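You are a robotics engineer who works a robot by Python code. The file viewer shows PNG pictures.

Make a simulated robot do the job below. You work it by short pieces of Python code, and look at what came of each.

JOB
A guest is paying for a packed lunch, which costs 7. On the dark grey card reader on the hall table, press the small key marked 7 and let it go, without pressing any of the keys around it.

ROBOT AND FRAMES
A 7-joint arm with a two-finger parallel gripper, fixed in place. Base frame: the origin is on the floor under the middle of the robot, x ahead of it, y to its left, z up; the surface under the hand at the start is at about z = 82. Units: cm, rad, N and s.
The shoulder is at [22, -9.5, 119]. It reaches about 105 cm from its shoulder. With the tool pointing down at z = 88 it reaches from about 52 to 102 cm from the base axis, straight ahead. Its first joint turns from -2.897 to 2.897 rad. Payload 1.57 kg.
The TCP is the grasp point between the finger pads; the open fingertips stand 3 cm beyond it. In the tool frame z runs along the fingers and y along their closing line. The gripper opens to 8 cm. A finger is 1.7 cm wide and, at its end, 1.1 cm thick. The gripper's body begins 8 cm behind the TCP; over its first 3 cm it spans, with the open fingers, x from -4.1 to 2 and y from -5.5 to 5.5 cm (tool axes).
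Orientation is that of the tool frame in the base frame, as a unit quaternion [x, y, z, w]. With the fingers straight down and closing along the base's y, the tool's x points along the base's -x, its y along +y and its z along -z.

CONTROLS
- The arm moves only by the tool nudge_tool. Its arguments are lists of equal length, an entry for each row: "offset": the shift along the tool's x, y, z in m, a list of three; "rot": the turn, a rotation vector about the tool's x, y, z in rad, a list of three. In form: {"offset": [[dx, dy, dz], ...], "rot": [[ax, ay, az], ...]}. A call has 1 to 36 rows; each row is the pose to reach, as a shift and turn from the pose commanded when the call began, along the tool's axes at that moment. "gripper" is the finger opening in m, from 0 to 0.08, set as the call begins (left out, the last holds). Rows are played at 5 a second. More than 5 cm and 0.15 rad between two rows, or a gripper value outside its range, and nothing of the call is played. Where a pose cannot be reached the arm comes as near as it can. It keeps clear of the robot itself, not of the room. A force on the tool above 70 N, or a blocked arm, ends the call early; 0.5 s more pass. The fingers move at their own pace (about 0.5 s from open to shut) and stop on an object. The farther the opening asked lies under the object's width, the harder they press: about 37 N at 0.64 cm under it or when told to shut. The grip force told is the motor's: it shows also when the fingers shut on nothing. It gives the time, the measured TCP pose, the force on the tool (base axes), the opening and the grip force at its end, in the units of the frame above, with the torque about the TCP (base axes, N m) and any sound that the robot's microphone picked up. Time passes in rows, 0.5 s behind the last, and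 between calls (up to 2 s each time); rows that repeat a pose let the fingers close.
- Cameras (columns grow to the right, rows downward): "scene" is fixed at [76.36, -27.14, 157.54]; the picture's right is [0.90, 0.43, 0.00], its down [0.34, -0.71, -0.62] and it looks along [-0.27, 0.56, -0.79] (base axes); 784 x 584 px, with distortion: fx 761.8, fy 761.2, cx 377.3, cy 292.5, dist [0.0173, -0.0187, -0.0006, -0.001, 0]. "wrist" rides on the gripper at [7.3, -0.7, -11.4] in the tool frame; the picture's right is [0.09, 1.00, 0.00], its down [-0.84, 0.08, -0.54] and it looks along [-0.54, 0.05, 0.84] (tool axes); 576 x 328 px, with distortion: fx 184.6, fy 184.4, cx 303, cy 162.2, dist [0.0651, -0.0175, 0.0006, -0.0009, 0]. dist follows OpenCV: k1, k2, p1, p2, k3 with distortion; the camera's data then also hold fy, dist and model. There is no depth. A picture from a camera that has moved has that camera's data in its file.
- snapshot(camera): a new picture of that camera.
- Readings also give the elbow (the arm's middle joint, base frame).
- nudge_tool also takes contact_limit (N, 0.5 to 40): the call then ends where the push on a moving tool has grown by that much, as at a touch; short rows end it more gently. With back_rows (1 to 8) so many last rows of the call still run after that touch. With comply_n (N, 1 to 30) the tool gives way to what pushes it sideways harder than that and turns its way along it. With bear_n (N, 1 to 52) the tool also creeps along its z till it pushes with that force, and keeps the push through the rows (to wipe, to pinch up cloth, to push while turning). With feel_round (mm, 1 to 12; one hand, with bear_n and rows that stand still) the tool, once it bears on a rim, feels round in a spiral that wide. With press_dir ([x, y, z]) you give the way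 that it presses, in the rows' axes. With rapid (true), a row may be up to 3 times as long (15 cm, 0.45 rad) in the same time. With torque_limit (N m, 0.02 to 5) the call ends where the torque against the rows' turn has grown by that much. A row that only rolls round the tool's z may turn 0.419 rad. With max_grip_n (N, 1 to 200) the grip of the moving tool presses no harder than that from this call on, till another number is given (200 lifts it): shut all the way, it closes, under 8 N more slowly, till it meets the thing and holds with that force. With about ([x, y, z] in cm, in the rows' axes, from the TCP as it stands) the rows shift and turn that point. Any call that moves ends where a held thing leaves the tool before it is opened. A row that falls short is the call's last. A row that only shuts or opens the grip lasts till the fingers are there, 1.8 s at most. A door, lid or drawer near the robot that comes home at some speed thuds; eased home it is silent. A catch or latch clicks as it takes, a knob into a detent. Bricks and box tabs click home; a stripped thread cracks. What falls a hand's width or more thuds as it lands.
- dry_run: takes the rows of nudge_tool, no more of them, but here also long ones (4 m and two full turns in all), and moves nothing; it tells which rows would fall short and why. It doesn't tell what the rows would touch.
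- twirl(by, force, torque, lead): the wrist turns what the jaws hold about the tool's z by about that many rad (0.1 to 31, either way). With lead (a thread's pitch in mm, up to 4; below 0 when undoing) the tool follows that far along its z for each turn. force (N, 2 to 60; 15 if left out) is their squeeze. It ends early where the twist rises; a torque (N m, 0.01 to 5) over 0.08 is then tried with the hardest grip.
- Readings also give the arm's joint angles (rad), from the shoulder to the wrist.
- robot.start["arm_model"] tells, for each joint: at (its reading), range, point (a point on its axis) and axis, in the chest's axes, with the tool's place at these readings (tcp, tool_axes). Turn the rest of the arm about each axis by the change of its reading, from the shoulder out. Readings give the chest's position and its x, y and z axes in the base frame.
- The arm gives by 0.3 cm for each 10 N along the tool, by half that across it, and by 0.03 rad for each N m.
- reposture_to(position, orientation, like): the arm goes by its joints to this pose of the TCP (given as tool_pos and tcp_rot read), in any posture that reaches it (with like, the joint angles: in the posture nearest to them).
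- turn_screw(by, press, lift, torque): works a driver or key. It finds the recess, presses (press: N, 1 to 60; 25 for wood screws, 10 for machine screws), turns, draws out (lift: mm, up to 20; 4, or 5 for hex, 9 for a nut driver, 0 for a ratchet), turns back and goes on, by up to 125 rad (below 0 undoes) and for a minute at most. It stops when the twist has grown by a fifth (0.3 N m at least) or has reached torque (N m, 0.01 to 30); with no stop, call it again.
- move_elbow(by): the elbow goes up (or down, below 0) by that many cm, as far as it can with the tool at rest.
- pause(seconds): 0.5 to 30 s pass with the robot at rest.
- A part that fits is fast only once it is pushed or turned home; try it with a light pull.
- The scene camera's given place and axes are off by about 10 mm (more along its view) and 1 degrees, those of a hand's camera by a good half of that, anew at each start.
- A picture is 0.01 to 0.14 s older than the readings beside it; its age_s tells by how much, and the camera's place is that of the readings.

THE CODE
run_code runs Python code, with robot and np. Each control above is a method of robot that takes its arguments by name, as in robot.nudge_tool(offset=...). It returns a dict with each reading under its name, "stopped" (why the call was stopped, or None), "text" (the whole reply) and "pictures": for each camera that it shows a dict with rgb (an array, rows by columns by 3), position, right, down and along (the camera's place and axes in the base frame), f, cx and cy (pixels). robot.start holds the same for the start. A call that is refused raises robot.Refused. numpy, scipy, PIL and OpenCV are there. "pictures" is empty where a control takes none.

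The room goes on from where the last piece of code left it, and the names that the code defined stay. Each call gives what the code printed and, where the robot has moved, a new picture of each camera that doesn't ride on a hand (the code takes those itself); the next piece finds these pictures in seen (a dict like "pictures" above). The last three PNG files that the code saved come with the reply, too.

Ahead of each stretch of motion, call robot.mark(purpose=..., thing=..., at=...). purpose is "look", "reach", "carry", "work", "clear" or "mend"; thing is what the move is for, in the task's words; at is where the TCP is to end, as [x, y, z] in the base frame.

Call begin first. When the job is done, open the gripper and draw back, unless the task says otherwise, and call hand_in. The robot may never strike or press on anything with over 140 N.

Request:
begin()

```text
The code runs in /workdir/runs/start0.
t: 0.0
tool_pos: [61.7, -12.73, 105.94]
tcp_rot: [0.0, 1.0, 0.0, 0.001]
wrist_force: [-0.3, -0.6, 0.0]
wrist_torque: [-0.01, 0.0, 0.01]
opening: 8.0
finger_force: 0.0
joint angles: [0.073, 0.29, -0.005, 2.313, -0.157, 0.625, -0.241]
elbow: [38.06, -10.72, 159.27]
chest position: [22.11, -0.16, 118.91]
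chest axes: [[1.0, -0.0004, -0.0009], [0.0004, 1.0, 0.0006], [0.0009, -0.0006, 1.0]]
at 0 s; pictures: scene
```

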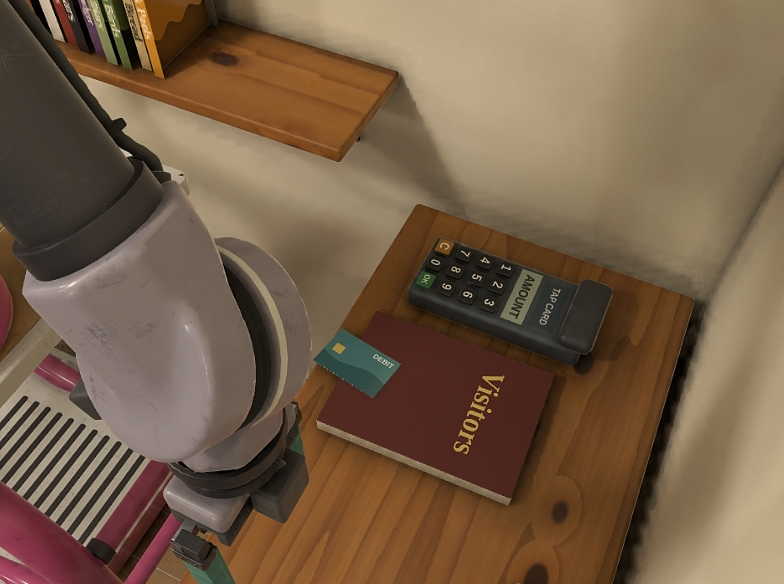

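```python
import cv2
from PIL import Image
print(robot.start.keys())
print(robot.start['text'])
print(robot.start['arm_model'])
s=robot.snapshot(camera='scene'); w=robot.snapshot(camera='wrist')
S0=s['pictures']['scene']; W0=w['pictures']['wrist']
for P in (S0,W0): print({k:v for k,v in P.items() if k!='rgb'})
Image.fromarray(S0['rgb'][200:400,390:640]).resize((1250,1000),Image.BICUBIC).save('s0.png')
Image.fromarray(W0['rgb']).resize((1152,656),Image.BICUBIC).save('w0.png')
```

```text
dict_keys(['stopped', 'text', 't', 'tool_pos', 'tcp_rot', 'wrist_force', 'wrist_torque', 'opening', 'finger_force', 'joint angles', 'elbow', 'chest position', 'chest axes', 'pictures', 'arm_model'])
t: 0.0
tool_pos: [61.7, -12.73, 105.94]
tcp_rot: [0.0, 1.0, 0.0, 0.001]
wrist_force: [-0.3, -0.6, 0.0]
wrist_torque: [-0.01, 0.0, 0.01]
opening: 8.0
finger_force: 0.0
joint angles: [0.073, 0.29, -0.005, 2.313, -0.157, 0.625, -0.241]
elbow: [38.06, -10.72, 159.27]
chest position: [22.11, -0.16, 118.91]
chest axes: [[1.0, -0.0004, -0.0009], [0.0004, 1.0, 0.0006], [0.0009, -0.0006, 1.0]]
{'at': [0.074, 0.29042, -0.00471, 2.31186, -0.15778, 0.62553, -0.24068], 'range': [[-2.86234, 2.86234], [-1.46608, 2.05949], [-2.56563, 2.56563], [0.03491, 2.56563], [-2.86234, 2.86234], [-2.86234, 2.86234], [-3.00197, 3.00197]], 'point': [[-0.09, -9.44, -14.93], [-0.11, -9.43, 0.07], [3.6, -9.7, 12.57], [16.14, -10.63, 40.57], [25.93, -11.41, 32.08], [39.37, -12.51, 9.6], [39.37, -12.52, 2.6]], 'axis': [[0.0009, -0.0006, -1.0], [0.0739, 0.9973, -0.0005], [0.2846, -0.0206, 0.9584], [0.0784, 0.9969, -0.0019], [0.5127, -0.0419, -0.8575], [0.2072, 0.8406, -0.5005], [0.001, -0.0006, -1.0]], 'slides': [False, False, False, False, False, False, False], 'tcp': [39.39, -12.53, -12.9], 'tool_axes': [[-1.0, 0.0003, -0.001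], [0.0003, 1.0, -0.0006], [0.001, -0.0006, -1.0]]}
{'position': array([ 76.36, -27.14, 157.54]), 'right': array([0.9014, 0.4331, 0.    ]), 'down': array([ 0.3404, -0.7085, -0.6181]), 'along': array([-0.2677,  0.5571, -0.7861]), 'f': 761.8, 'cx': 377.3, 'cy': 292.5, 'fy': 761.2, 'dist': array([ 0.0173, -0.0187, -0.0006, -0.001 ,  0.    ]), 'model': 'radial', 'age_s': 0.041}
{'position': array([ 54.22, -13.19, 117.26]), 'right': array([-0.0926,  0.9957,  0.001 ]), 'down': array([0.8375, 0.0773, 0.5409]), 'along': array([ 0.5385,  0.0509, -0.8411]), 'f': 184.6, 'cx': 303.0, 'cy': 162.2, 'fy': 184.4, 'dist': array([ 0.0651, -0.0175,  0.0006, -0.0009,  0.    ]), 'model': 'radial', 'age_s': 0.036}
at 0 s; pictures: s0.png, w0.png
```

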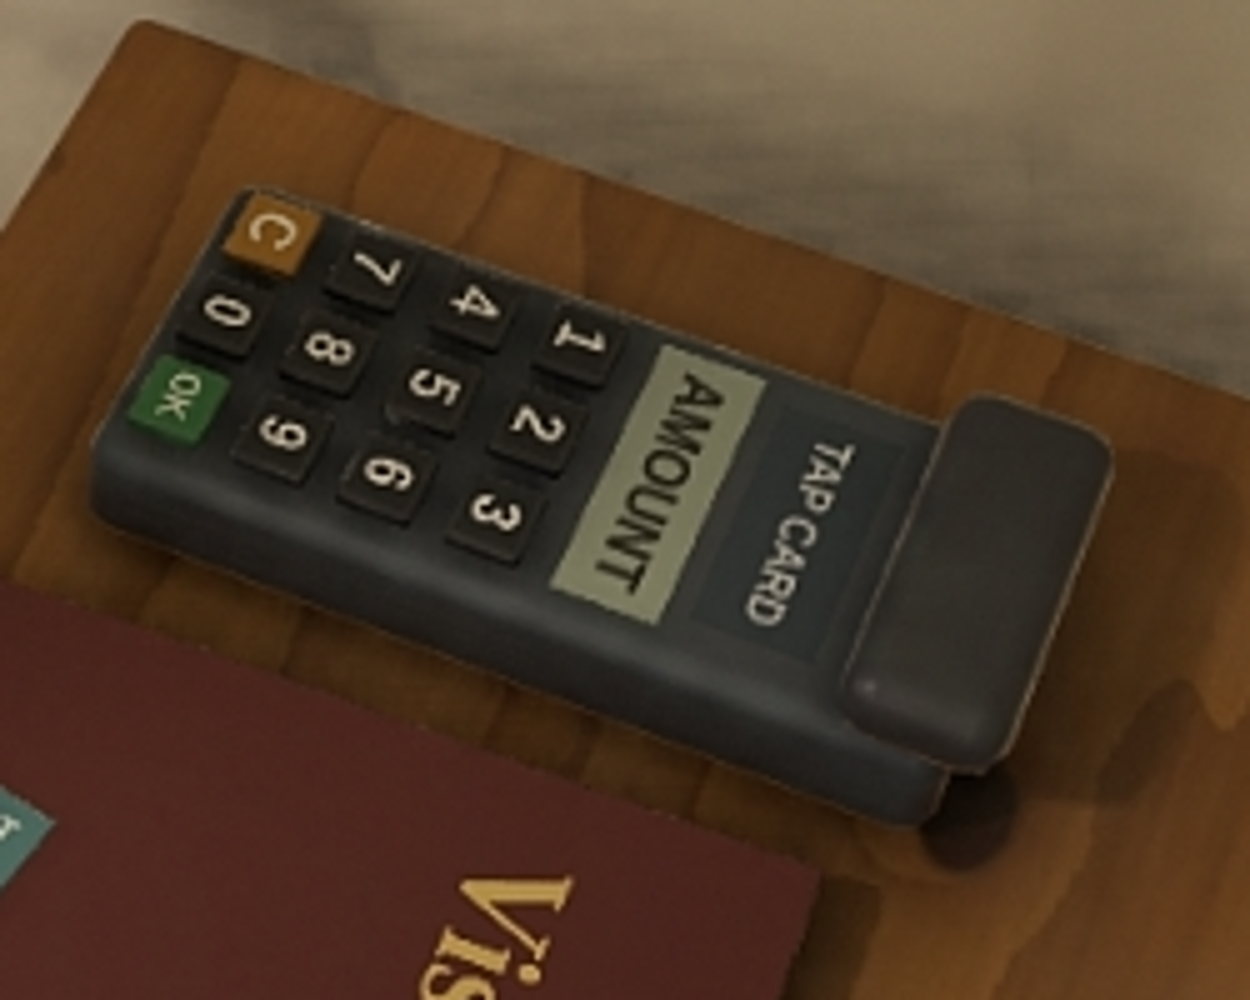

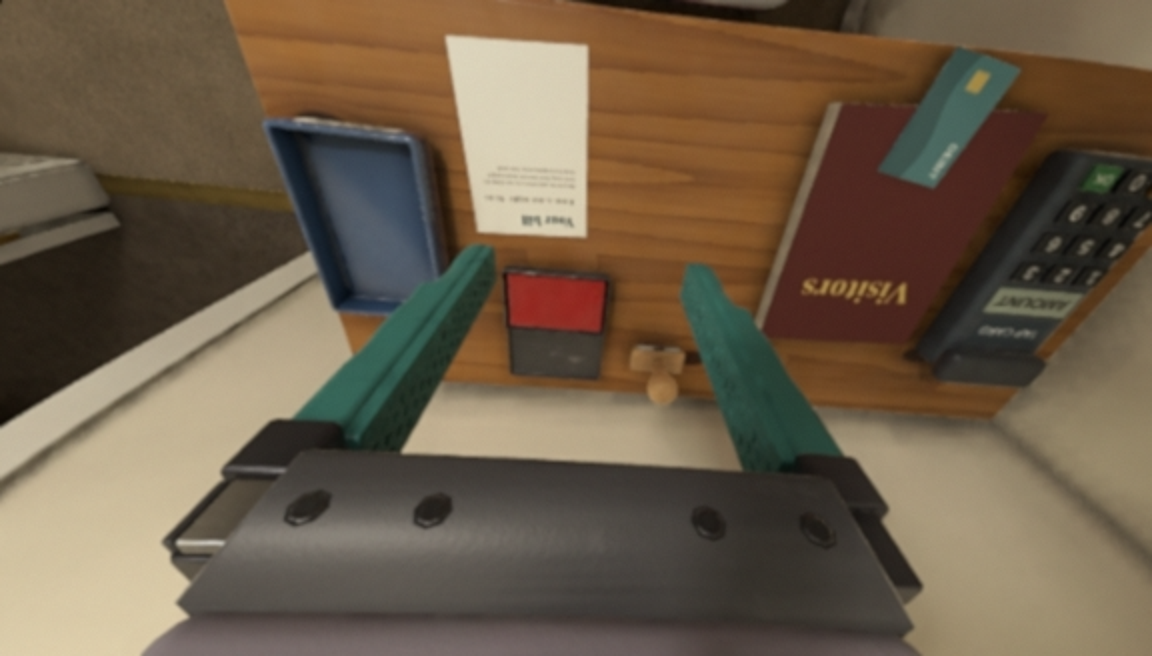

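```python
from scipy.spatial.transform import Rotation as Rot
def K(P): return np.array([[P['f'],0,P['cx']],[0,P['fy'],P['cy']],[0,0,1]])
def ray(P,uv):
    n=cv2.undistortPointsIter(np.array([[uv]],float),K(P),np.array(P['dist']),None,None,(3,100,1e-9))[0,0] if hasattr(cv2,'undistortPointsIter') else cv2.undistortPoints(np.array([[uv]],float),K(P),np.array(P['dist']))[0,0]
    d=P['right']*n[0]+P['down']*n[1]+P['along']; return np.array(P['position']),d/np.linalg.norm(d)
def onz(P,uv,z):
    o,d=ray(P,uv); return o+d*(z-o[2])/d[2]
def tri(*obs):
    A=np.zeros((3,3));b=np.zeros(3);rs=[ray(P,uv) for P,uv in obs]
    for o,d in rs:
        M=np.eye(3)-np.outer(d,d);A+=M;b+=M@o
    x=np.linalg.solve(A,b); return x,[np.linalg.norm(np.cross(x-o,d)) for o,d in rs]
def proj(P,X):
    X=np.atleast_2d(X).astype(float)-P['position']; C=np.stack([X@P['right'],X@P['down'],X@P['along']],1)
    return cv2.projectPoints(C,np.zeros(3),np.zeros(3),K(P),np.array(P['dist']))[0][:,0]
def crop(P,x0,y0,x1,y1,k,name):
    im=P['rgb'] if isinstance(P,dict) else P
    Image.fromarray(im[y0:y1,x0:x1]).resize(((x1-x0)*k,(y1-y0)*k),Image.BICUBIC).save(name)
np.set_printoptions(precision=3,suppress=True)
sc=lambda x,y:(390+(x+.5)/5-.5,200+(y+.5)/5-.5)
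wc=lambda x,y:((x+.5)/2-.5,(y+.5)/2-.5)
pairs={'OK':(sc(180,396),wc(1103,178)),'9':(sc(284,433),wc(1077,213)),'8':(sc(329,350),wc(1111,216)),'7':(sc(375,268),wc(1143,219)),'6':(sc(388,473),wc(1053,244)),'5':(sc(434,386),wc(1087,247)),'4':(sc(477,303),wc(1118,249)),'3':(sc(497,514),wc(1031,273)),'2':(sc(539,425),wc(1063,275)),'1':(sc(581,341),wc(1094,277)),
'tablecorner':((694,298),wc(993,417)),'book1':((317,421),wc(838,103)),'book2':((511,499),wc(762,336)),'book3':((377,311),wc(1046,114)),'chip':((339,349),wc(978,81))}
for k,(a,b) in pairs.items(): print(k,*tri((S0,a),(W0,b)))
for uv in [(418,204),(694,298),(620,584)]: print(onz(S0,uv,82))
for z in (95,100,105,110,115): print(z,[onz(S0,uv,z) for uv in [(399,72),(340,153),(80,65)]])
crop(W0,456,60,576,200,8,'w0.png')
```

```text
OK [56.874 27.783 85.056] [np.float64(0.9819498010491309), np.float64(0.9819498010491304)]
9 [59.66  27.521 85.36 ] [np.float64(1.0026642625150992), np.float64(1.0026642625150939)]
8 [59.646 30.522 85.3  ] [np.float64(0.9713234556745826), np.float64(0.9713234556745842)]
7 [59.647 33.706 85.082] [np.float64(0.9726364125749061), np.float64(0.9726364125749088)]
6 [62.364 27.317 85.534] [np.float64(0.9871082168509686), np.float64(0.987108216850972)]
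5 [62.376 30.427 85.456] [np.float64(0.9570939181044461), np.float64(0.9570939181044471)]
4 [62.353 33.615 85.183] [np.float64(0.9702058954440105), np.float64(0.9702058954439962)]
3 [65.112 27.193 85.668] [np.float64(0.9534885855080992), np.float64(0.9534885855081062)]
2 [65.081 30.309 85.512] [np.float64(0.9604287902490724), np.float64(0.9604287902490611)]
1 [65.078 33.463 85.298] [np.float64(0.9509741803172015), np.float64(0.9509741803171795)]
tablecorner [87.346 42.878 80.72 ] [np.float64(0.9175034736510215), np.float64(0.9175034736510145)]
book1 [53.908  4.52  85.551] [np.float64(0.8829434434045719), np.float64(0.8829434434045661)]
book2 [75.121  6.032 84.518] [np.float64(0.5467265881008435), np.float64(0.5467265881008327)]
book3 [53.01  22.048 83.126] [np.float64(0.9967221818882597), np.float64(0.9967221818882749)]
chip [51.562 14.672 84.015] [np.float64(0.8794104067552855), np.float64(0.8794104067552674)]
[48.958 42.934 82.   ]
[86.783 42.776 82.   ]
[87.387  4.19  82.   ]
95 [array([41.308, 52.59 , 95.   ]), array([41.595, 34.721, 95.   ]), array([ 1.688, 35.132, 95.   ])]
100 [array([ 44.11 ,  46.216, 100.   ]), array([ 44.374,  29.775, 100.   ]), array([  7.658,  30.154, 100.   ])]
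105 [array([ 46.913,  39.842, 105.   ]), array([ 47.154,  24.83 , 105.   ]), array([ 13.628,  25.175, 105.   ])]
110 [array([ 49.715,  33.467, 110.   ]), array([ 49.933,  19.884, 110.   ]), array([ 19.598,  20.196, 110.   ])]
115 [array([ 52.517,  27.093, 115.   ]), array([ 52.712,  14.938, 115.   ]), array([ 25.568,  15.218, 115.   ])]
at 0 s; pictures: w0.png
```

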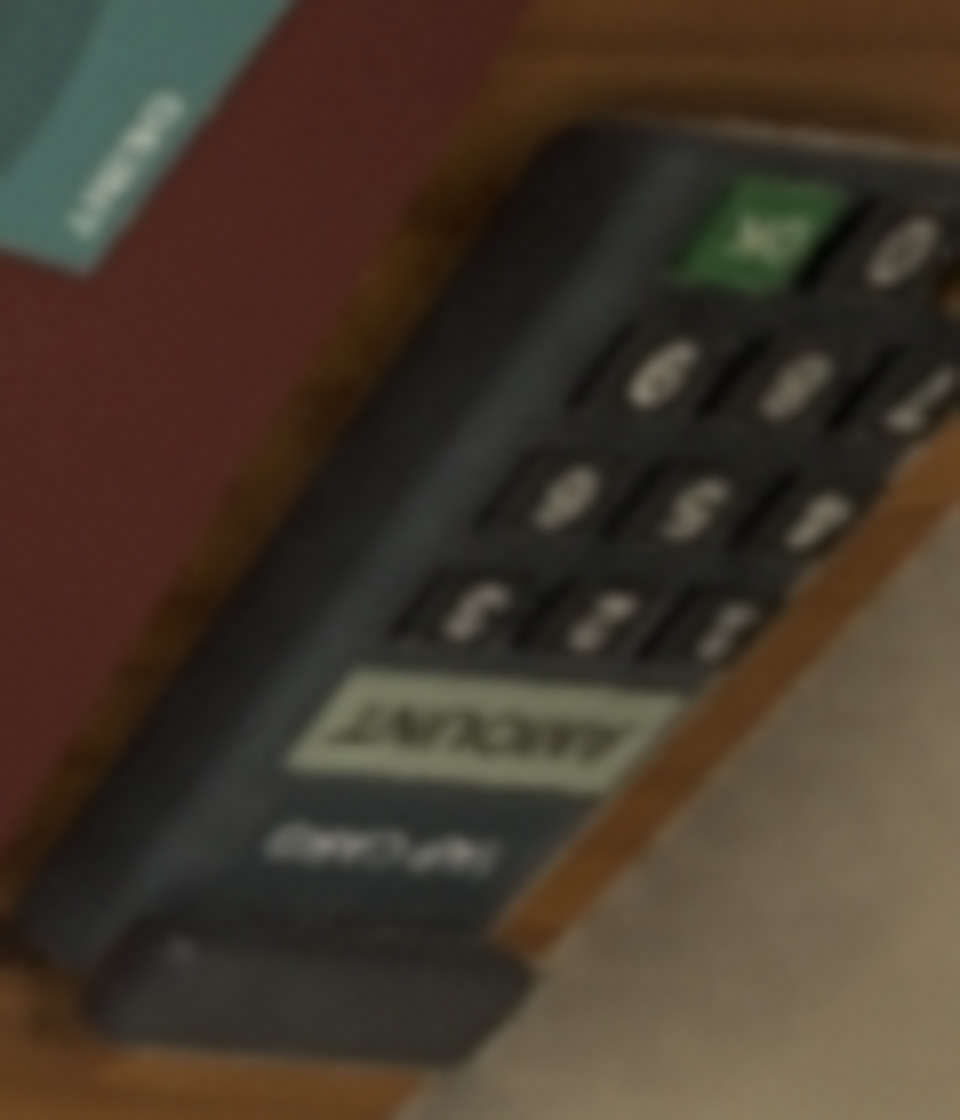

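```python
am=robot.start['arm_model']; cp=np.array(robot.start['chest position']); ca=np.array(robot.start['chest axes'])
def fk(q):
    R=np.eye(3);t=np.zeros(3);pts=[]
    for i in range(7):
        p=R@np.array(am['point'][i])+t;a=R@np.array(am['axis'][i]);pts.append(p)
        Ri=Rot.from_rotvec(a/np.linalg.norm(a)*(q[i]-am['at'][i])).as_matrix()
        R=Ri@R;t=Ri@(t-p)+p
    pts.append(R@np.array(am['tcp'])+t)
    return np.array(pts)@ca+cp, ca.T@R@np.array(am['tool_axes']).T
pts,_=fk(robot.start['joint angles']);print(pts)
im=S0['rgb'].copy()
for p in list(pts[4:])+[W0['position']]:
    u=proj(S0,p)[0]; d=(p-S0['position'])@S0['along']; print(u,d)
    cv2.circle(im,tuple(int(v) for v in u),3,(0,255,0),-1); cv2.circle(im,tuple(int(v) for v in u),int(5*761/d),(0,255,0),1)
Image.fromarray(im).resize((1176,876)).save('s0.png')
cmd=np.array(robot.start['tool_pos'],float); R0=Rot.from_quat(robot.start['tcp_rot'])
T=[[60,31.5,96],[59.6,33.7,90],[59.6,33.7,87]]
print(robot.dry_run(offset=[(R0.inv().apply(np.array(t)-cmd)/100).tolist() for t in T],rot=[[0,0,0]]*3)['text'])
```

```text
[[ 22.003  -9.591 103.974]
 [ 21.996  -9.59  118.974]
 [ 25.712  -9.865 131.473]
 [ 38.266 -10.804 159.466]
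 [ 48.043 -11.576 150.96 ]
 [ 61.447 -12.659 128.457]
 [ 61.439 -12.663 121.457]
 [ 61.441 -12.66  105.957]]
[-285.893 -292.763] 21.423797713692313
[220.654 350.086] 34.921546949847695
[241.788 423.807] 40.424200487194994
[273.118 532.24 ] 52.610067686417764
[142.997 418.193] 45.36253099999999
every row is in reach
at 0 s; pictures: scene, s0.png
```

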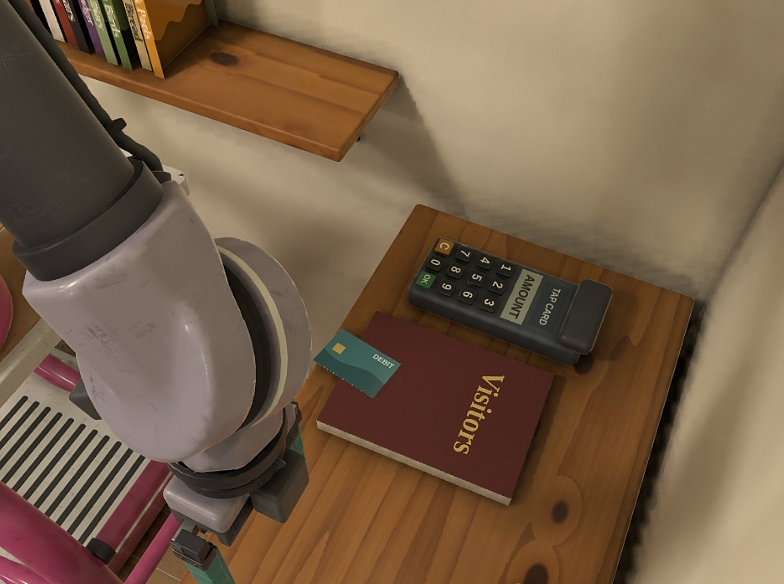

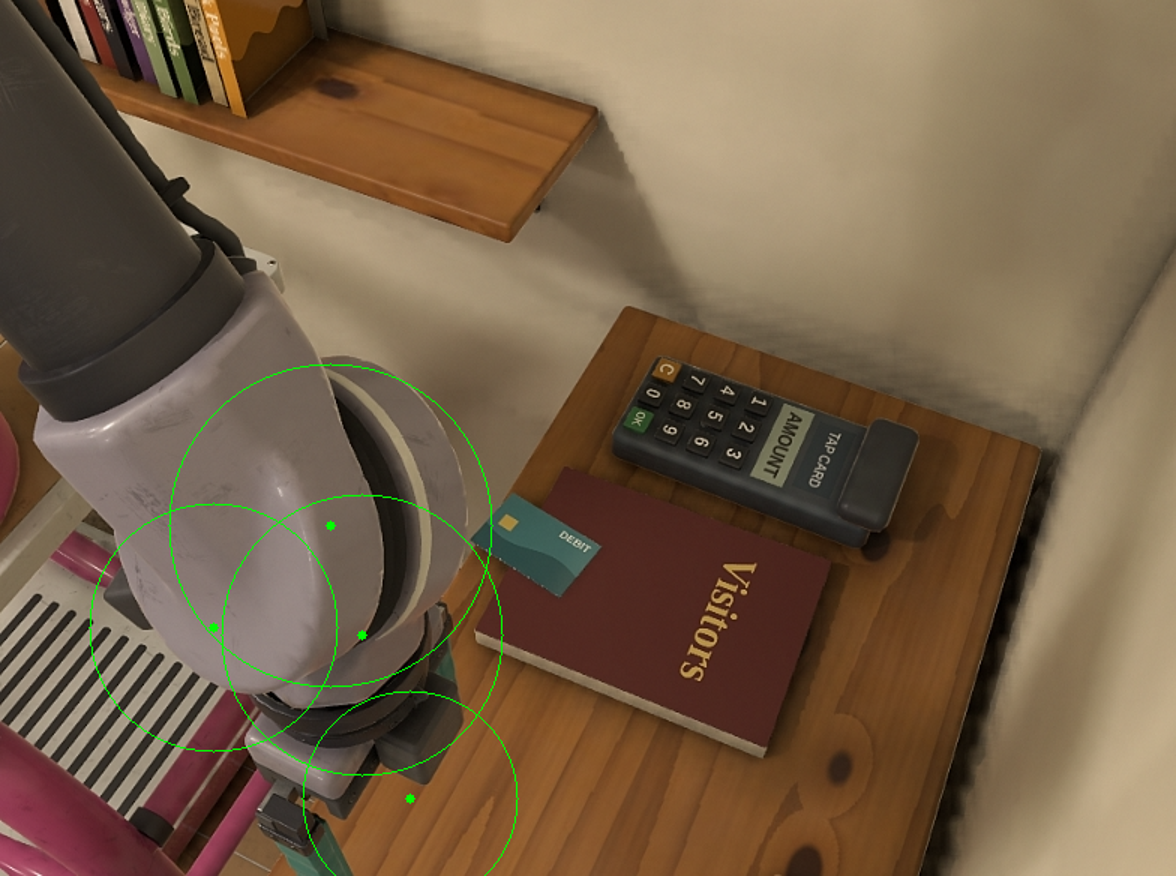

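```python
def go(target,n,**kw):
    global cmd
    target=np.array(target,float); d=R0.inv().apply(target-cmd)/100
    s=(1-np.cos(np.pi*np.arange(1,n+1)/n))/2
    r=robot.nudge_tool(offset=[(d*k).tolist() for k in s],rot=[[0,0,0]]*n,**kw)
    cmd=target.copy(); print(r['text']); return r
robot.mark(purpose='reach',thing='key marked 7 on the card reader',at=[60,27,97])
r1=go([60,27,97],16,gripper=0.0)
W1=robot.snapshot(camera='wrist')['pictures']['wrist']
print(fk(r1['joint angles'])[0])
crop(W1,0,0,576,328,2,'w1.png'); crop(W1,240,50,440,210,6,'w1c.png')
```

```text
t: 4.3
tool_pos: [59.64, 27.11, 97.03]
tcp_rot: [-0.001, 1.0, 0.0, -0.002]
wrist_force: [-0.6, 0.9, 0.0]
wrist_torque: [-0.01, 0.01, -0.02]
opening: 0.0
finger_force: 28.9
joint angles: [-0.764, 0.654, 0.007, 1.963, -0.159, 0.607, 0.618]
elbow: [43.36, 11.19, 151.03]
joints allow a turn about the tool's z of: [4.363, -4.363]
chest position: [22.06, -0.04, 118.98]
chest axes: [[1.0, 0.0, -0.0009], [0.0, 1.0, -0.0003], [0.0009, 0.0003, 1.0]]
[[ 22.003  -9.591 103.974]
 [ 21.998  -9.595 118.974]
 [ 27.728  -4.111 129.327]
 [ 43.402  10.94  151.004]
 [ 50.332  17.708 142.362]
 [ 59.7    26.911 119.674]
 [ 59.694  26.92  112.674]
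 [ 59.685  26.96   97.174]]
at 4 s; pictures: scene, w1.png, w1c.png
```

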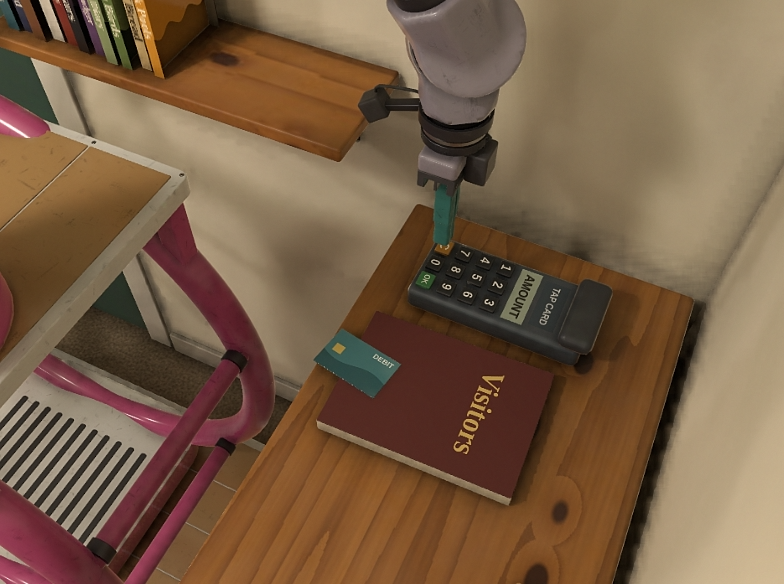

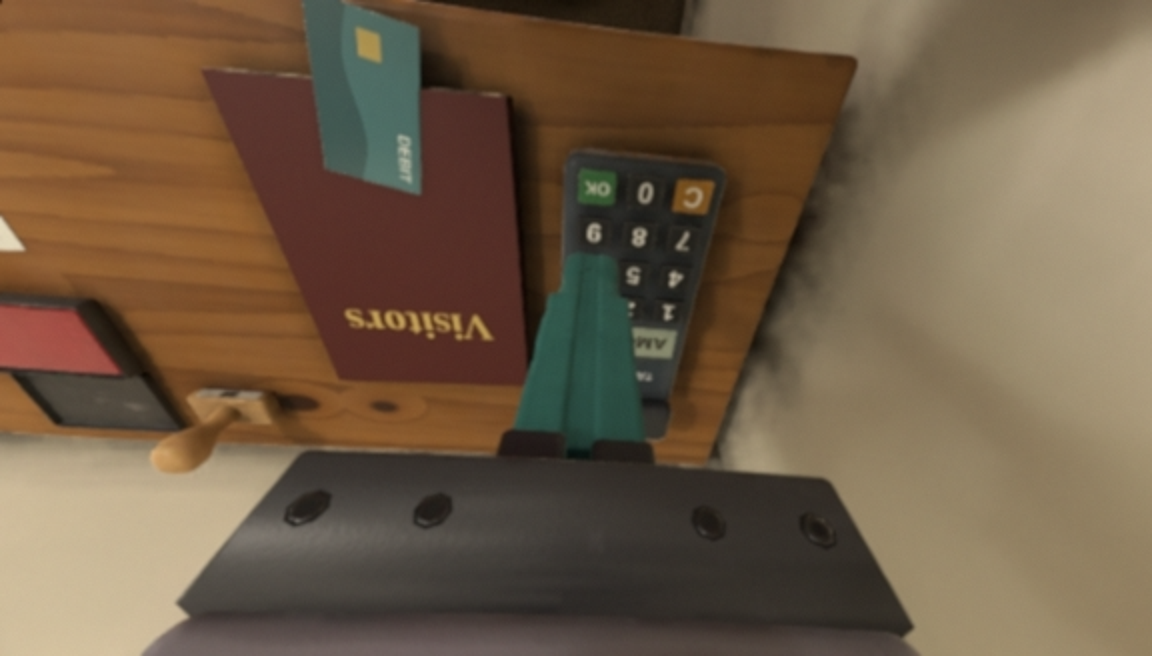

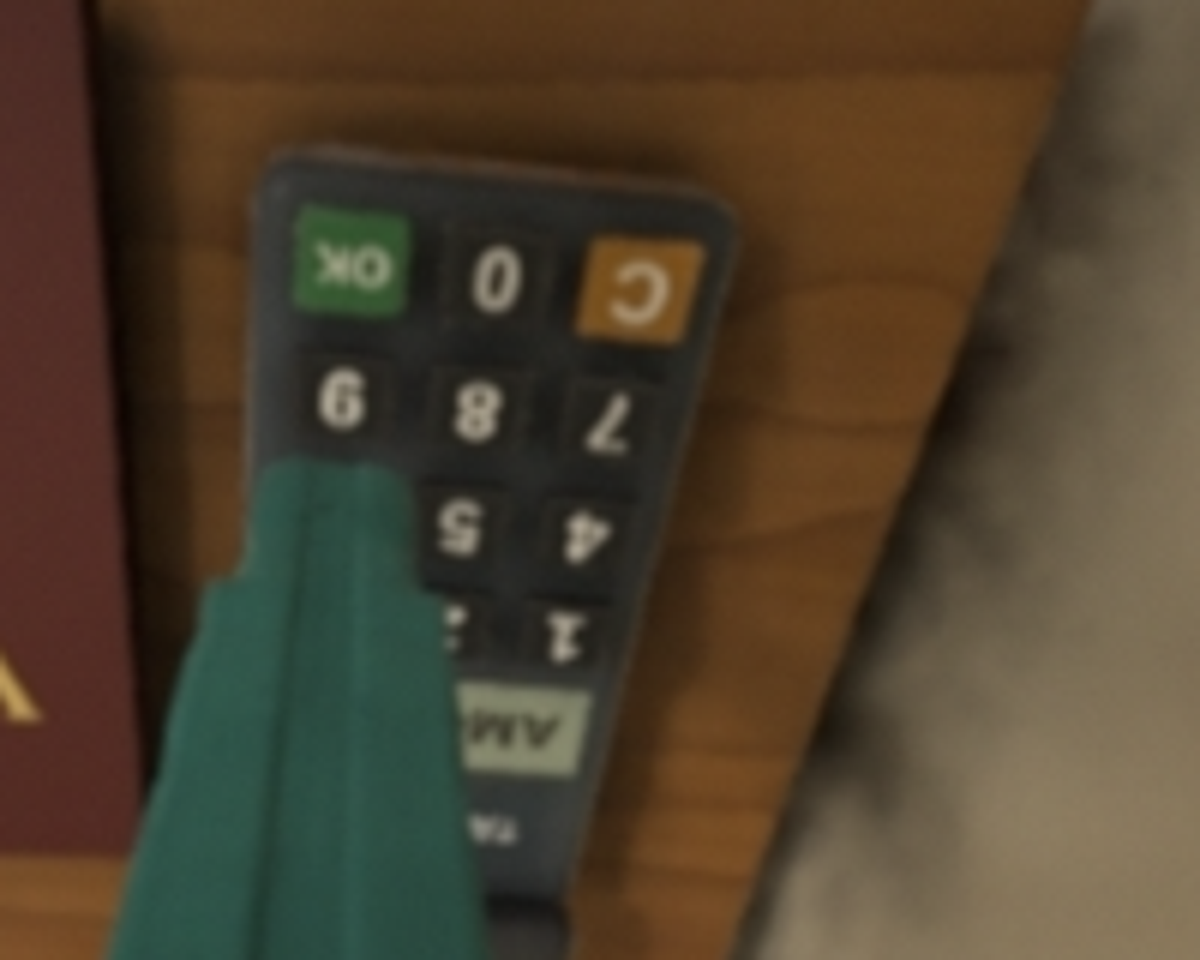

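```python
def avg(cam,n=6):
    Ps=[robot.snapshot(camera=cam)['pictures'][cam] for _ in range(n)]
    P=dict(Ps[-1]);P['rgb']=np.mean([p['rgb'] for p in Ps],0).round().astype(np.uint8);return P
S1=avg('scene');W1=avg('wrist')
w1=lambda x,y:(240+(x+.5)/6-.5,50+(y+.5)/6-.5)
o1={'OK':w1(352,264),'9':w1(342,399),'8':w1(478,411),'7':w1(609,424),'5':w1(461,527),'4':w1(586,537),'1':w1(566,637),'0':w1(497,279),'C':w1(640,292),'tablecorner':wc(709,463),'book1':wc(203,70),'book2':wc(339,379),'book3':wc(507,96),'chip':wc(369,45),'tc2':wc(858,58)}
oS={k:v[0] for k,v in pairs.items()};oS.update({'0':sc(227,312),'C':sc(273,232),'tc2':(417.5,203)})
o0={k:v[1] for k,v in pairs.items()}
for k in o1:
    print(k,'S-W1',*tri((S1,oS[k]),(W1,o1[k])), ('W0-W1',*tri((W0,o0[k]),(W1,o1[k]))) if k in o0 else '')
print(robot.snapshot(camera='wrist')['text'], W1['position'])
def tool(r,p): return np.array(r['tool_pos'])+Rot.from_quat(r['tcp_rot']).apply(p)
tipc=np.array([[.85,-1.1,3],[.85,1.1,3],[-.85,1.1,3],[-.85,-1.1,3]])
def overlay(P,box,k,polys,name,gain=1.0):
    x0,y0,x1,y1=box
    im=np.array(Image.fromarray(P['rgb'][y0:y1,x0:x1]).resize(((x1-x0)*k,(y1-y0)*k),Image.BICUBIC))
    im=np.clip(im*gain,0,255).astype(np.uint8)
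    for pl in polys:
        u=(proj(P,pl)-[x0,y0]+.5)*k-.5
        cv2.polylines(im,[u.round().astype(np.int32)],True,(255,0,0),1)
    Image.fromarray(im).save(name)
overlay(S1,(400,170,520,300),8,[tool(r1,tipc)],'a.png',1.6)
overlay(W1,(260,70,380,170),9,[tool(r1,tipc)],'b.png',1.6)
```

```text
OK S-W1 [56.944 26.548 87.934] [np.float64(0.057244610902035815), np.float64(0.05724461090203966)] ('W0-W1', array([57.528, 26.561, 85.096]), [np.float64(0.09384532014538677), np.float64(0.09384532014535617)])
9 S-W1 [59.495 26.591 87.835] [np.float64(0.02654462349679735), np.float64(0.026544623496793828)] ('W0-W1', array([60.289, 26.557, 85.154]), [np.float64(0.09300737825383908), np.float64(0.09300737825383415)])
8 S-W1 [59.491 29.233 87.978] [np.float64(0.08567985859009745), np.float64(0.08567985859010717)] ('W0-W1', array([60.277, 29.509, 85.163]), [np.float64(0.09695576559841852), np.float64(0.09695576559839174)])
7 S-W1 [59.524 31.797 88.222] [np.float64(0.19504119139009718), np.float64(0.19504119139009574)] ('W0-W1', array([60.283, 32.38 , 85.173]), [np.float64(0.12312812423295902), np.float64(0.12312812423297378)])
5 S-W1 [62.064 29.313 87.823] [np.float64(0.17350402635503218), np.float64(0.17350402635503756)] ('W0-W1', array([62.967, 29.486, 85.275]), [np.float64(0.10945598342190736), np.float64(0.10945598342192042)])
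4 S-W1 [62.059 31.948 87.967] [np.float64(0.26569150755762405), np.float64(0.2656915075576171)] ('W0-W1', array([62.951, 32.39 , 85.209]), [np.float64(0.14491124309719133), np.float64(0.14491124309716874)])
1 S-W1 [64.657 32.096 87.664] [np.float64(0.310316158130714), np.float64(0.31031615813073204)] ('W0-W1', array([65.642, 32.418, 85.211]), [np.float64(0.14502772292591856), np.float64(0.14502772292590874)])
0 S-W1 [56.955 29.148 88.22 ] [np.float64(0.009086737020616558), np.float64(0.009086737020608051)] 
C S-W1 [56.973 31.704 88.46 ] [np.float64(0.09939420248129056), np.float64(0.0993942024812827)] 
tablecorner S-W1 [86.534 41.596 82.448] [np.float64(0.5772636914259257), np.float64(0.5772636914259253)] ('W0-W1', array([87.563, 41.693, 80.838]), [np.float64(0.25413001647223527), np.float64(0.2541300164722454)])
book1 S-W1 [53.735  5.956 84.658] [np.float64(0.4201740355560615), np.float64(0.42017403555606664)] ('W0-W1', array([54.159,  4.824, 83.134]), [np.float64(0.07663571089545909), np.float64(0.07663571089544795)])
book2 S-W1 [75.046  6.617 84.557] [np.float64(0.00971651978083362), np.float64(0.009716519780798549)] ('W0-W1', array([75.713,  5.939, 83.695]), [np.float64(0.11568177086967134), np.float64(0.11568177086964793)])
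book3 S-W1 [53.252 21.466 85.528] [np.float64(0.2601187890605944), np.float64(0.2601187890605996)] ('W0-W1', array([53.611, 21.017, 83.026]), [np.float64(0.001825138012022302), np.float64(0.0018251380120027658)])
chip S-W1 [51.771 14.86  85.295] [np.float64(0.39780970192589427), np.float64(0.39780970192589804)] ('W0-W1', array([52.075, 14.115, 83.516]), [np.float64(0.05149529142375662), np.float64(0.05149529142376306)])
tc2 S-W1 [50.688 38.019 87.353] [np.float64(0.11225502570473449), np.float64(0.11225502570474166)] 
taken [ 52.41  26.64 108.55]
at 4 s; pictures: a.png, b.png
```

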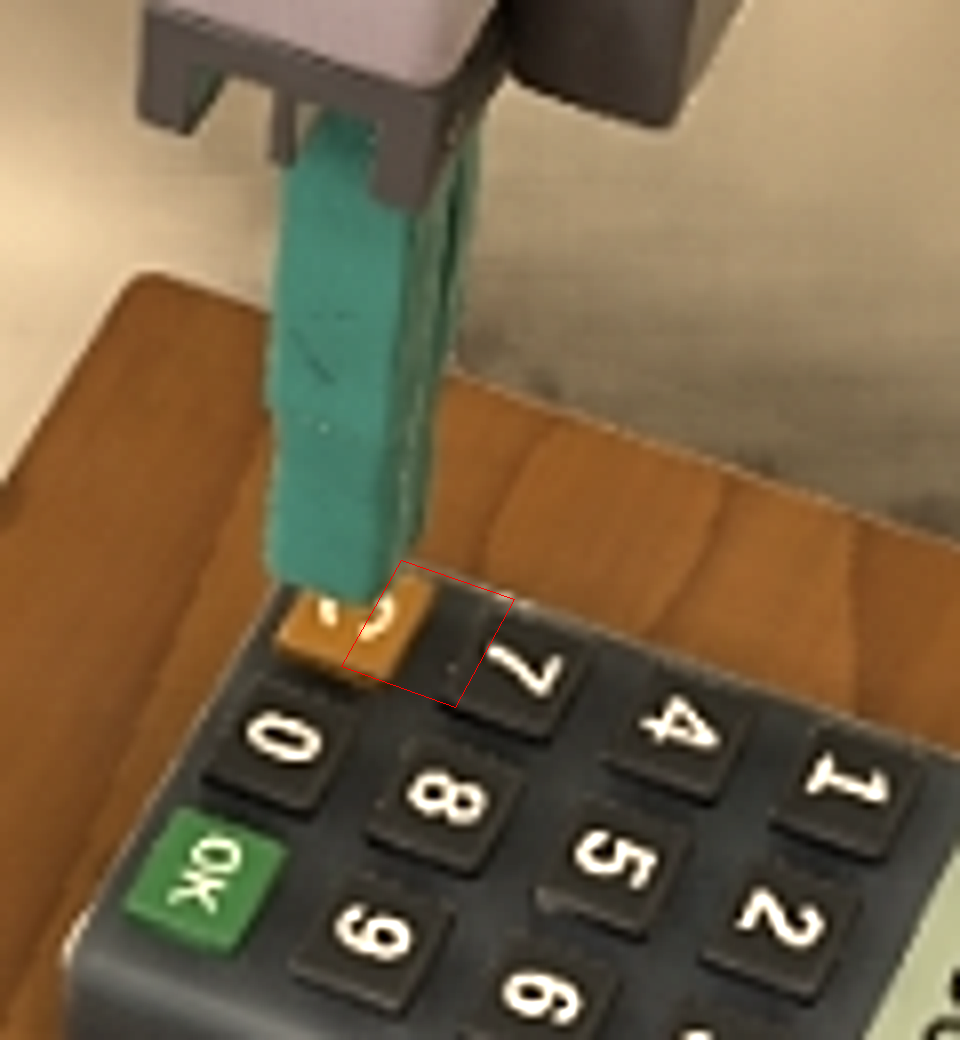

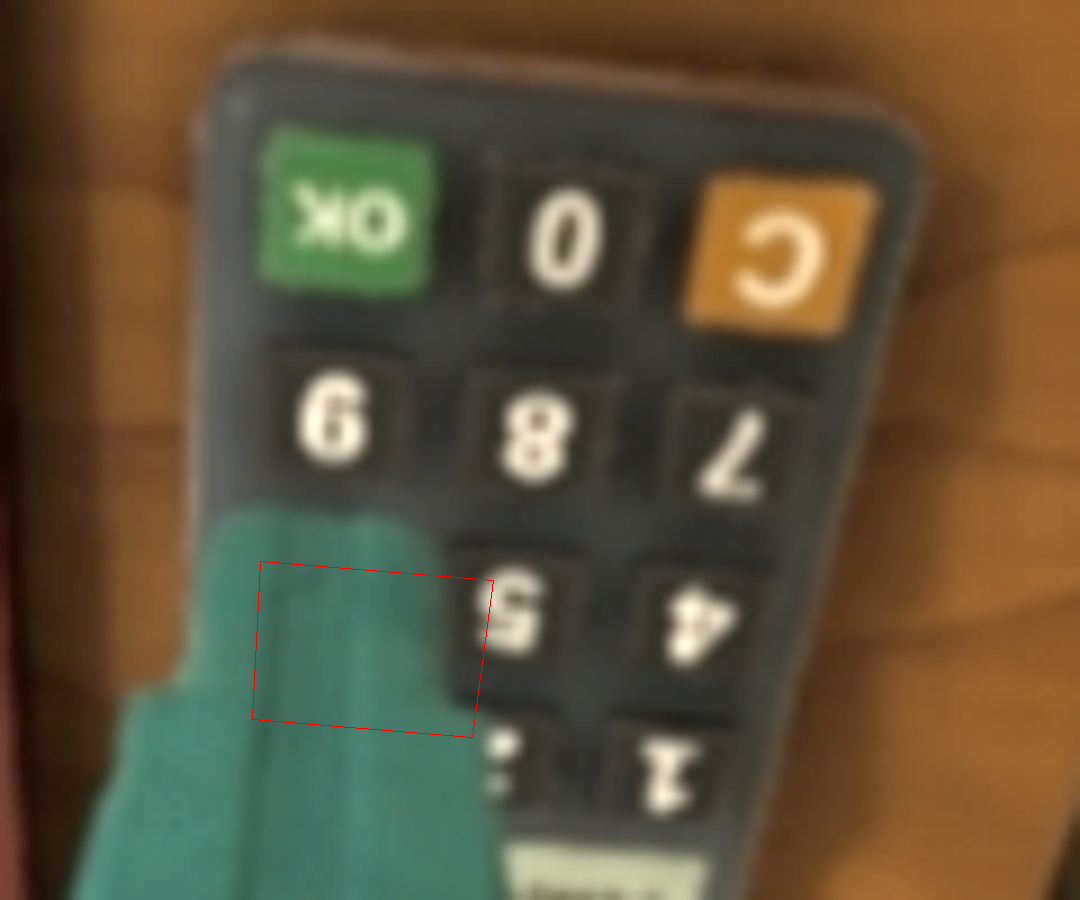

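```python
crop(W0,220,105,380,175,8,'a.png')
Image.fromarray(np.clip(W1['rgb'][200:290,130:440]*1.8,0,255).astype(np.uint8)).resize((310*5,90*5),Image.BICUBIC).save('b.png')
crop(W1,240,110,340,240,8,'c.png')
```

```text
at 4 s; pictures: a.png, b.png, c.png
```

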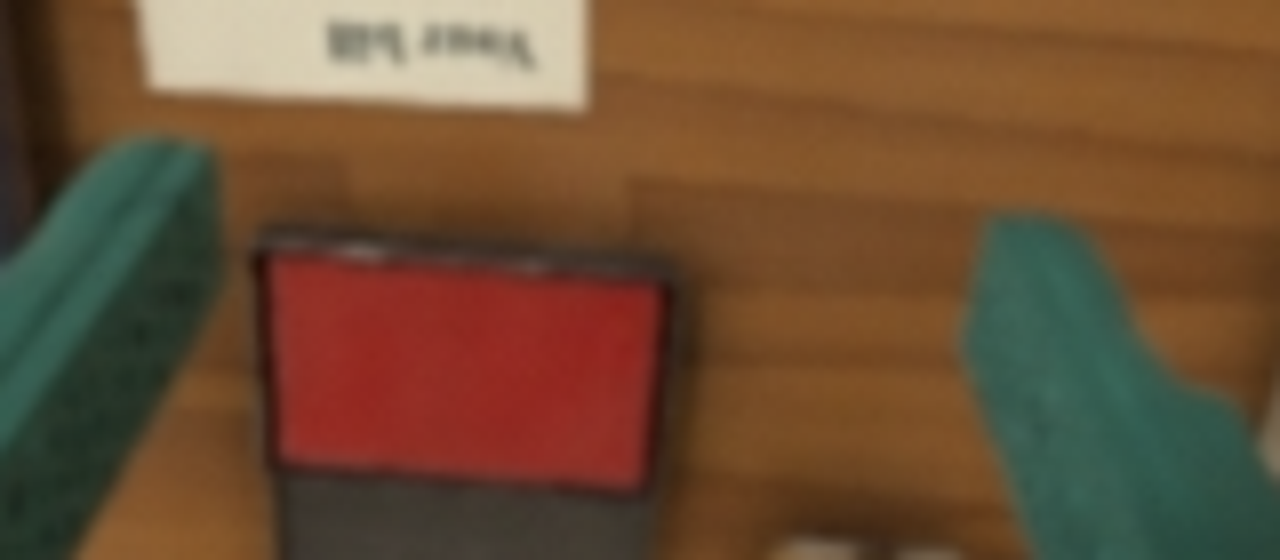

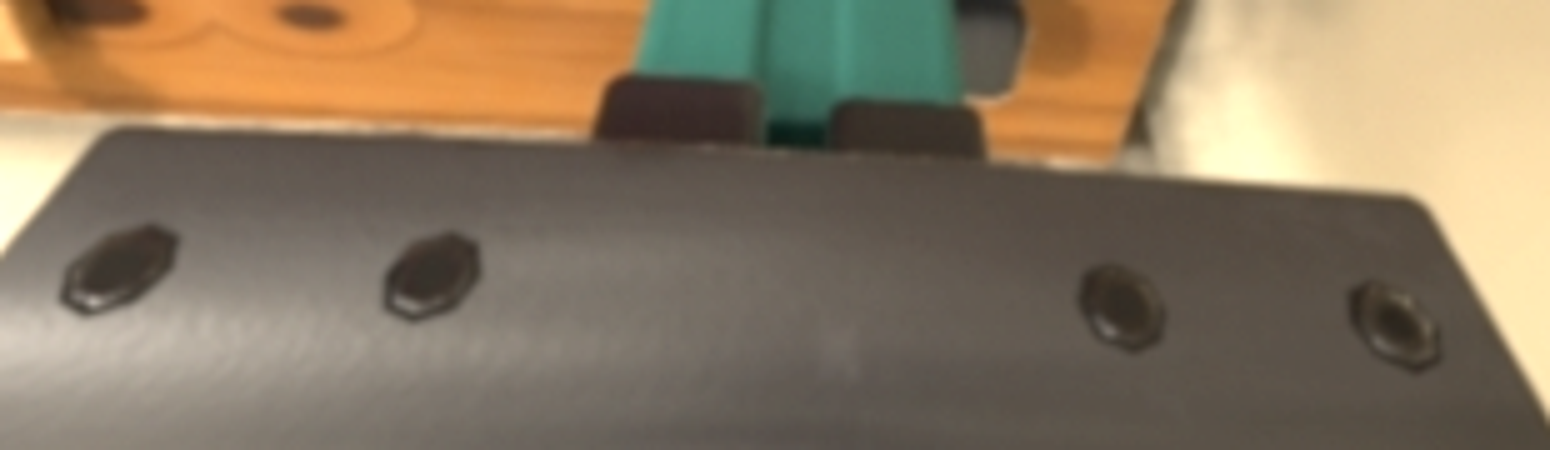

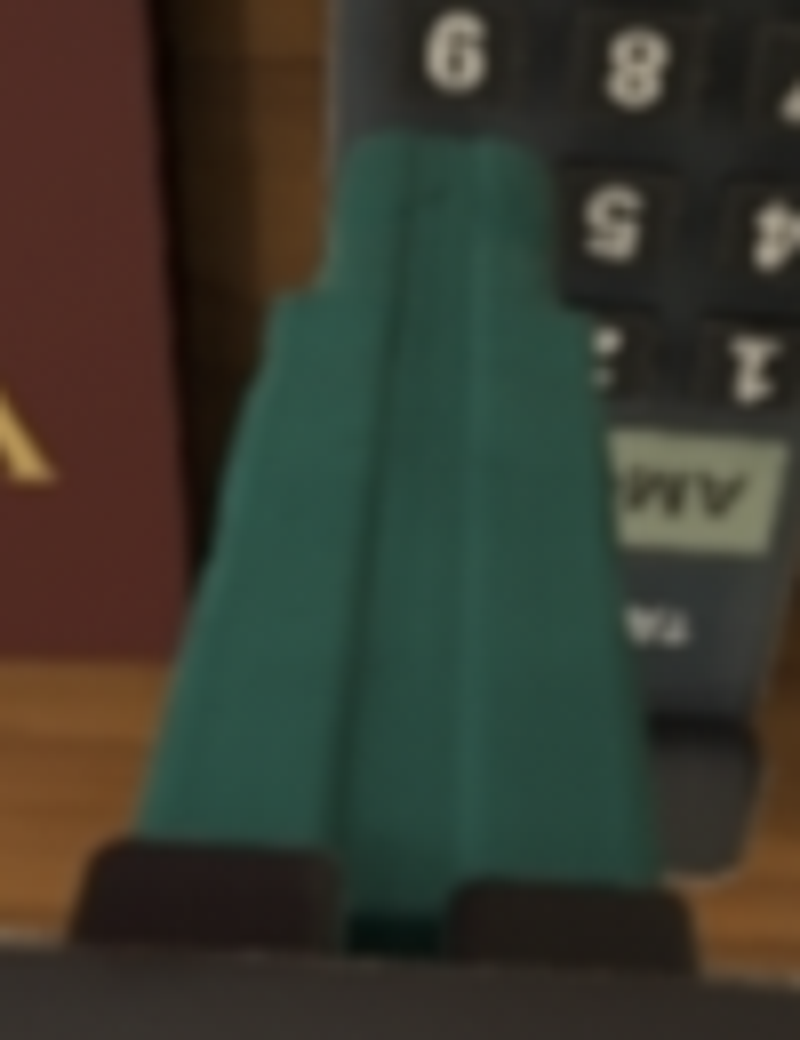

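```python
from scipy.optimize import least_squares
cc=lambda x0,y0,k:(lambda x,y:(x0+(x+.5)/k-.5,y0+(y+.5)/k-.5))
def adj(P,e):
    M=np.stack([P['right'],P['down'],P['along']],1);Q=dict(P)
    Q['position']=P['position']+M@e[:3];M2=M@Rot.from_rotvec(e[3:]).as_matrix()
    Q['right'],Q['down'],Q['along']=M2.T;return Q
a=cc(220,105,8);b=cc(130,200,5);c=cc(240,110,8);s1=cc(400,170,8)
r0=robot.start
views=[('s',S1,oS,.6),('w',W0,o0,.7),('w',W1,o1,.4)]
fixed=[('w',W0,tool(r0,[.85,-4,3]),a(216,141),.7),('w',W0,tool(r0,[.85,4,3]),a(988,209),.7),
('w',W0,tool(r0,[-.85,-4,3]),a(223,272),1.2),('w',W0,tool(r0,[-.85,4,3]),a(960,342),1.2),
('w',W1,tool(r1,[.85,0,3]),c(448,134),.5),
('s',S1,tool(r1,[0,-1.1,3]),s1(320,593),1.0)]
screws=[b(121,269),b(433,276),b(1122,307),b(1396,325)]
def solve():
    names=list(oS)
    X0=[tri(*[(P,o[k]) for _,P,o,_ in views if k in o])[0] for k in names]
    def res(x):
        e={'s':x[:6],'w':x[6:12]};X=x[16:].reshape(-1,3);r=[]
        r+=list(x[:3]/[.8,.8,1.2])+list(x[3:6]/.014)+list(x[6:9]/[.45,.45,.7])+list(x[9:12]/.008)
        for t,P,o,sg in views:
            Q=adj(P,e[t]);U=proj(Q,X)
            for i,k in enumerate(names):
                if k in o: r+=list((U[i]-o[k])/(sg*(2.5 if k[:2] in('ta','bo','tc') else 1)))
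        for t,P,p,uv,sg in fixed: r+=list((proj(adj(P,e[t]),p)[0]-uv)/sg)
        sx,sz,y1,y2=x[12:16]
        r+=list(((proj(adj(W1,e['w']),tool(r1,[[sx,y,sz] for y in(-y1,-y2,y2,y1)]))-screws)/.7).ravel())
        r.append((sx-2)/.5)
        r.append((X[names.index('tc2'),2]-X[names.index('tablecorner'),2])/.3)
        return np.array(r)
    f=least_squares(res,np.r_[np.zeros(12),2,-9,4,2,np.ravel(X0)],loss='soft_l1')
    sd=np.sqrt(np.diag(np.linalg.inv(f.jac.T@f.jac)))
    print(f.cost,f.x[:6],f.x[6:12],f.x[12:16]);X=dict(zip(names,f.x[16:].reshape(-1,3)))
    for i,k in enumerate(names):print(k,X[k],sd[16+3*i:19+3*i])
    print(f.fun[-(2*len(fixed)+10):])
    return f.x[:6],f.x[6:12],X
es,ew,X=solve()
Q=adj(S1,es)
for z in (98,100,102,104): print(z,[onz(Q,uv,z) for uv in [(399,72),(340,153)]])
```

```text
17.40515474044278 [ 0.187  0.01   0.076 -0.016  0.013 -0.003] [ 0.373  0.733  0.168 -0.004  0.004  0.005] [ 2.007 -9.103  3.131  1.718]
OK [58.291 27.15  85.678] [0.098 0.058 0.154]
9 [61.013 27.139 85.746] [0.103 0.062 0.159]
8 [61.015 30.051 85.743] [0.1   0.063 0.161]
7 [61.05  32.9   85.798] [0.098 0.064 0.17 ]
6 [63.678 27.066 85.799] [0.119 0.256 0.322]
5 [63.708 30.036 85.835] [0.104 0.065 0.162]
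4 [63.717 32.921 85.822] [0.103 0.067 0.17 ]
3 [66.415 27.039 85.852] [0.121 0.25  0.323]
2 [66.388 30.01  85.815] [0.118 0.259 0.321]
1 [66.407 32.956 85.784] [0.11  0.071 0.175]
tablecorner [88.707 42.393 81.33 ] [0.275 0.273 0.403]
book1 [54.913  5.627 83.478] [0.157 0.15  0.2  ]
book2 [76.703  6.347 83.74 ] [0.222 0.173 0.246]
book3 [54.366 21.679 83.498] [0.14  0.111 0.241]
chip [52.852 14.794 83.837] [0.122 0.086 0.155]
0 [58.307 30.059 85.734] [0.096 0.06  0.189]
C [58.327 32.975 85.695] [0.095 0.07  0.21 ]
tc2 [50.868 41.982 81.38 ] [0.151 0.301 0.477]
[ 0.152  0.917 -0.537  0.337  0.645  2.44  -0.709  1.029  0.778 -6.182
 -2.058 -0.169 -0.157  1.07   0.093  0.579  0.15  -0.774 -0.125 -0.993
  0.014  0.167]
98 [array([45.36 , 46.907, 98.   ]), array([45.453, 30.407, 98.   ])]
100 [array([ 46.407,  44.421, 100.   ]), array([ 46.498,  28.475, 100.   ])]
102 [array([ 47.455,  41.935, 102.   ]), array([ 47.542,  26.544, 102.   ])]
104 [array([ 48.502,  39.449, 104.   ]), array([ 48.587,  24.613, 104.   ])]
at 4 s; pictures: none, as the robot has not moved
```

```python
CM=lambda P:np.stack([P['right'],P['down'],P['along']],1)
Ms=[Rot.from_quat(r['tcp_rot']).as_matrix().T@CM(P) for r,P in((r0,W0),(r1,W1))]
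print(Ms)
Mm=Rot.from_matrix(Ms).mean().as_matrix()
def ctool(P,p): return P['position']+(np.array(p)-[7.3,-.7,-11.4])@(CM(P)@Mm.T).T
print(ctool(W0,[0,0,0]),ctool(W1,[0,0,0]))
fixed=[('w',W0,ctool(W0,[.85,-4,3]),a(216,141),.7),('w',W0,ctool(W0,[.85,4,3]),a(988,209),.7),
('w',W0,ctool(W0,[-.85,-4,3]),a(223,272),1.2),('w',W0,ctool(W0,[-.85,4,3]),a(960,342),1.2),
('w',W1,ctool(W1,[.85,0,3]),c(448,134),.5),
('s',S1,ctool(W1,[0,-1.1,3]),s1(320,593),1.0)]
tool_read=tool
tool=lambda r,p: ctool(W1,p)
es,ew,X=solve()
print('tip to key',X['7']-ctool(W1,[0,0,3]))
Q=adj(W1,ew);b9=cc(260,70,9)
print([onz(Q,b9(*u),X['7'][2]) for u in [(707,174),(878,185),(841,338),(684,326)]])
```

```text
[array([[ 0.093, -0.839, -0.537],
       [ 0.996,  0.077,  0.051],
       [-0.001, -0.539,  0.842]]), array([[ 0.09 , -0.836, -0.542],
       [ 0.996,  0.075,  0.05 ],
       [-0.001, -0.544,  0.839]])]
[ 61.509 -12.481 105.853] [59.696 27.345 97.142]
9.585609531676806 [ 0.378 -0.118  0.247 -0.015  0.011 -0.004] [ 0.619  0.574  0.156 -0.005  0.005  0.005] [ 2.01  -8.82   3.258  1.787]
OK [58.153 27.396 85.632] [0.089 0.057 0.153]
9 [60.875 27.386 85.701] [0.094 0.061 0.157]
8 [60.875 30.295 85.702] [0.092 0.062 0.159]
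7 [60.907 33.141 85.76 ] [0.089 0.064 0.167]
6 [63.543 27.321 85.751] [0.111 0.253 0.318]
5 [63.567 30.283 85.793] [0.095 0.064 0.16 ]
4 [63.574 33.164 85.784] [0.095 0.067 0.168]
3 [66.281 27.293 85.806] [0.112 0.248 0.318]
2 [66.251 30.258 85.776] [0.11  0.258 0.317]
1 [66.265 33.202 85.745] [0.101 0.071 0.174]
tablecorner [88.532 42.618 81.333] [0.272 0.273 0.406]
book1 [54.79   5.881 83.406] [0.152 0.149 0.2  ]
book2 [76.591  6.603 83.686] [0.215 0.172 0.247]
book3 [54.235 21.929 83.446] [0.134 0.11  0.241]
chip [52.725 15.047 83.774] [0.115 0.084 0.154]
0 [58.166 30.3   85.698] [0.088 0.059 0.188]
C [58.184 33.211 85.667] [0.086 0.07  0.208]
tc2 [50.738 42.182 81.39 ] [0.144 0.304 0.481]
[ 0.277 -0.034 -0.261 -0.709  0.747  1.904 -0.56   0.439  0.215  0.141
 -0.478 -0.448 -0.208  1.003  0.147  0.546  0.21  -0.731 -0.186 -0.93
  0.02   0.188]
tip to key [ 1.214  5.796 -8.382]
[array([57.204, 32.006, 85.76 ]), array([57.158, 34.251, 85.76 ]), array([59.137, 34.258, 85.76 ]), array([59.152, 32.082, 85.76 ])]
at 4 s; pictures: none, as the robot has not moved
```

```python
robot.mark(purpose='reach',thing='key marked 7 on the card reader',at=[61.0,33.0,90.2])
r2=go(cmd+[1.2,5.85,-6.9],7)
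W2=avg('wrist');S2=avg('scene')
print(ctool(W2,[0,0,3]),X['7']-ctool(W2,[0,0,3]))
tp=ctool(W2,tipc);fp=tp.copy();fp[:,2]=X['7'][2]
keys=[X[k]+np.array([[-1,-1.1,0],[-1,1.1,0],[1,1.1,0],[1,-1.1,0]]) for k in('C','8','OK')]
overlay(adj(S2,es),(410,180,530,310),8,[tp,fp],'a.png',1.6)
overlay(adj(W2,ew),(210,65,340,175),9,[tp,fp]+keys,'b.png',1.6)
```

```text
t: 6.2
tool_pos: [60.98, 32.97, 90.19]
tcp_rot: [-0.001, 1.0, 0.0, -0.002]
wrist_force: [0.2, -0.2, -0.6]
wrist_torque: [0.03, 0.01, 0.01]
opening: 0.0
finger_force: 28.8
joint angles: [-0.827, 0.852, 0.0, 1.785, -0.145, 0.586, 0.674]
elbow: [46.24, 16.69, 144.71]
joints allow a turn about the tool's z of: [3.665, -4.363]
chest position: [22.07, -0.02, 118.98]
chest axes: [[1.0, 0.0, -0.0009], [0.0, 1.0, -0.0005], [0.0009, 0.0005, 1.0]]
[61.024 33.066 87.181] [-0.117  0.075 -1.421]
at 6 s; pictures: scene, a.png, b.png
```

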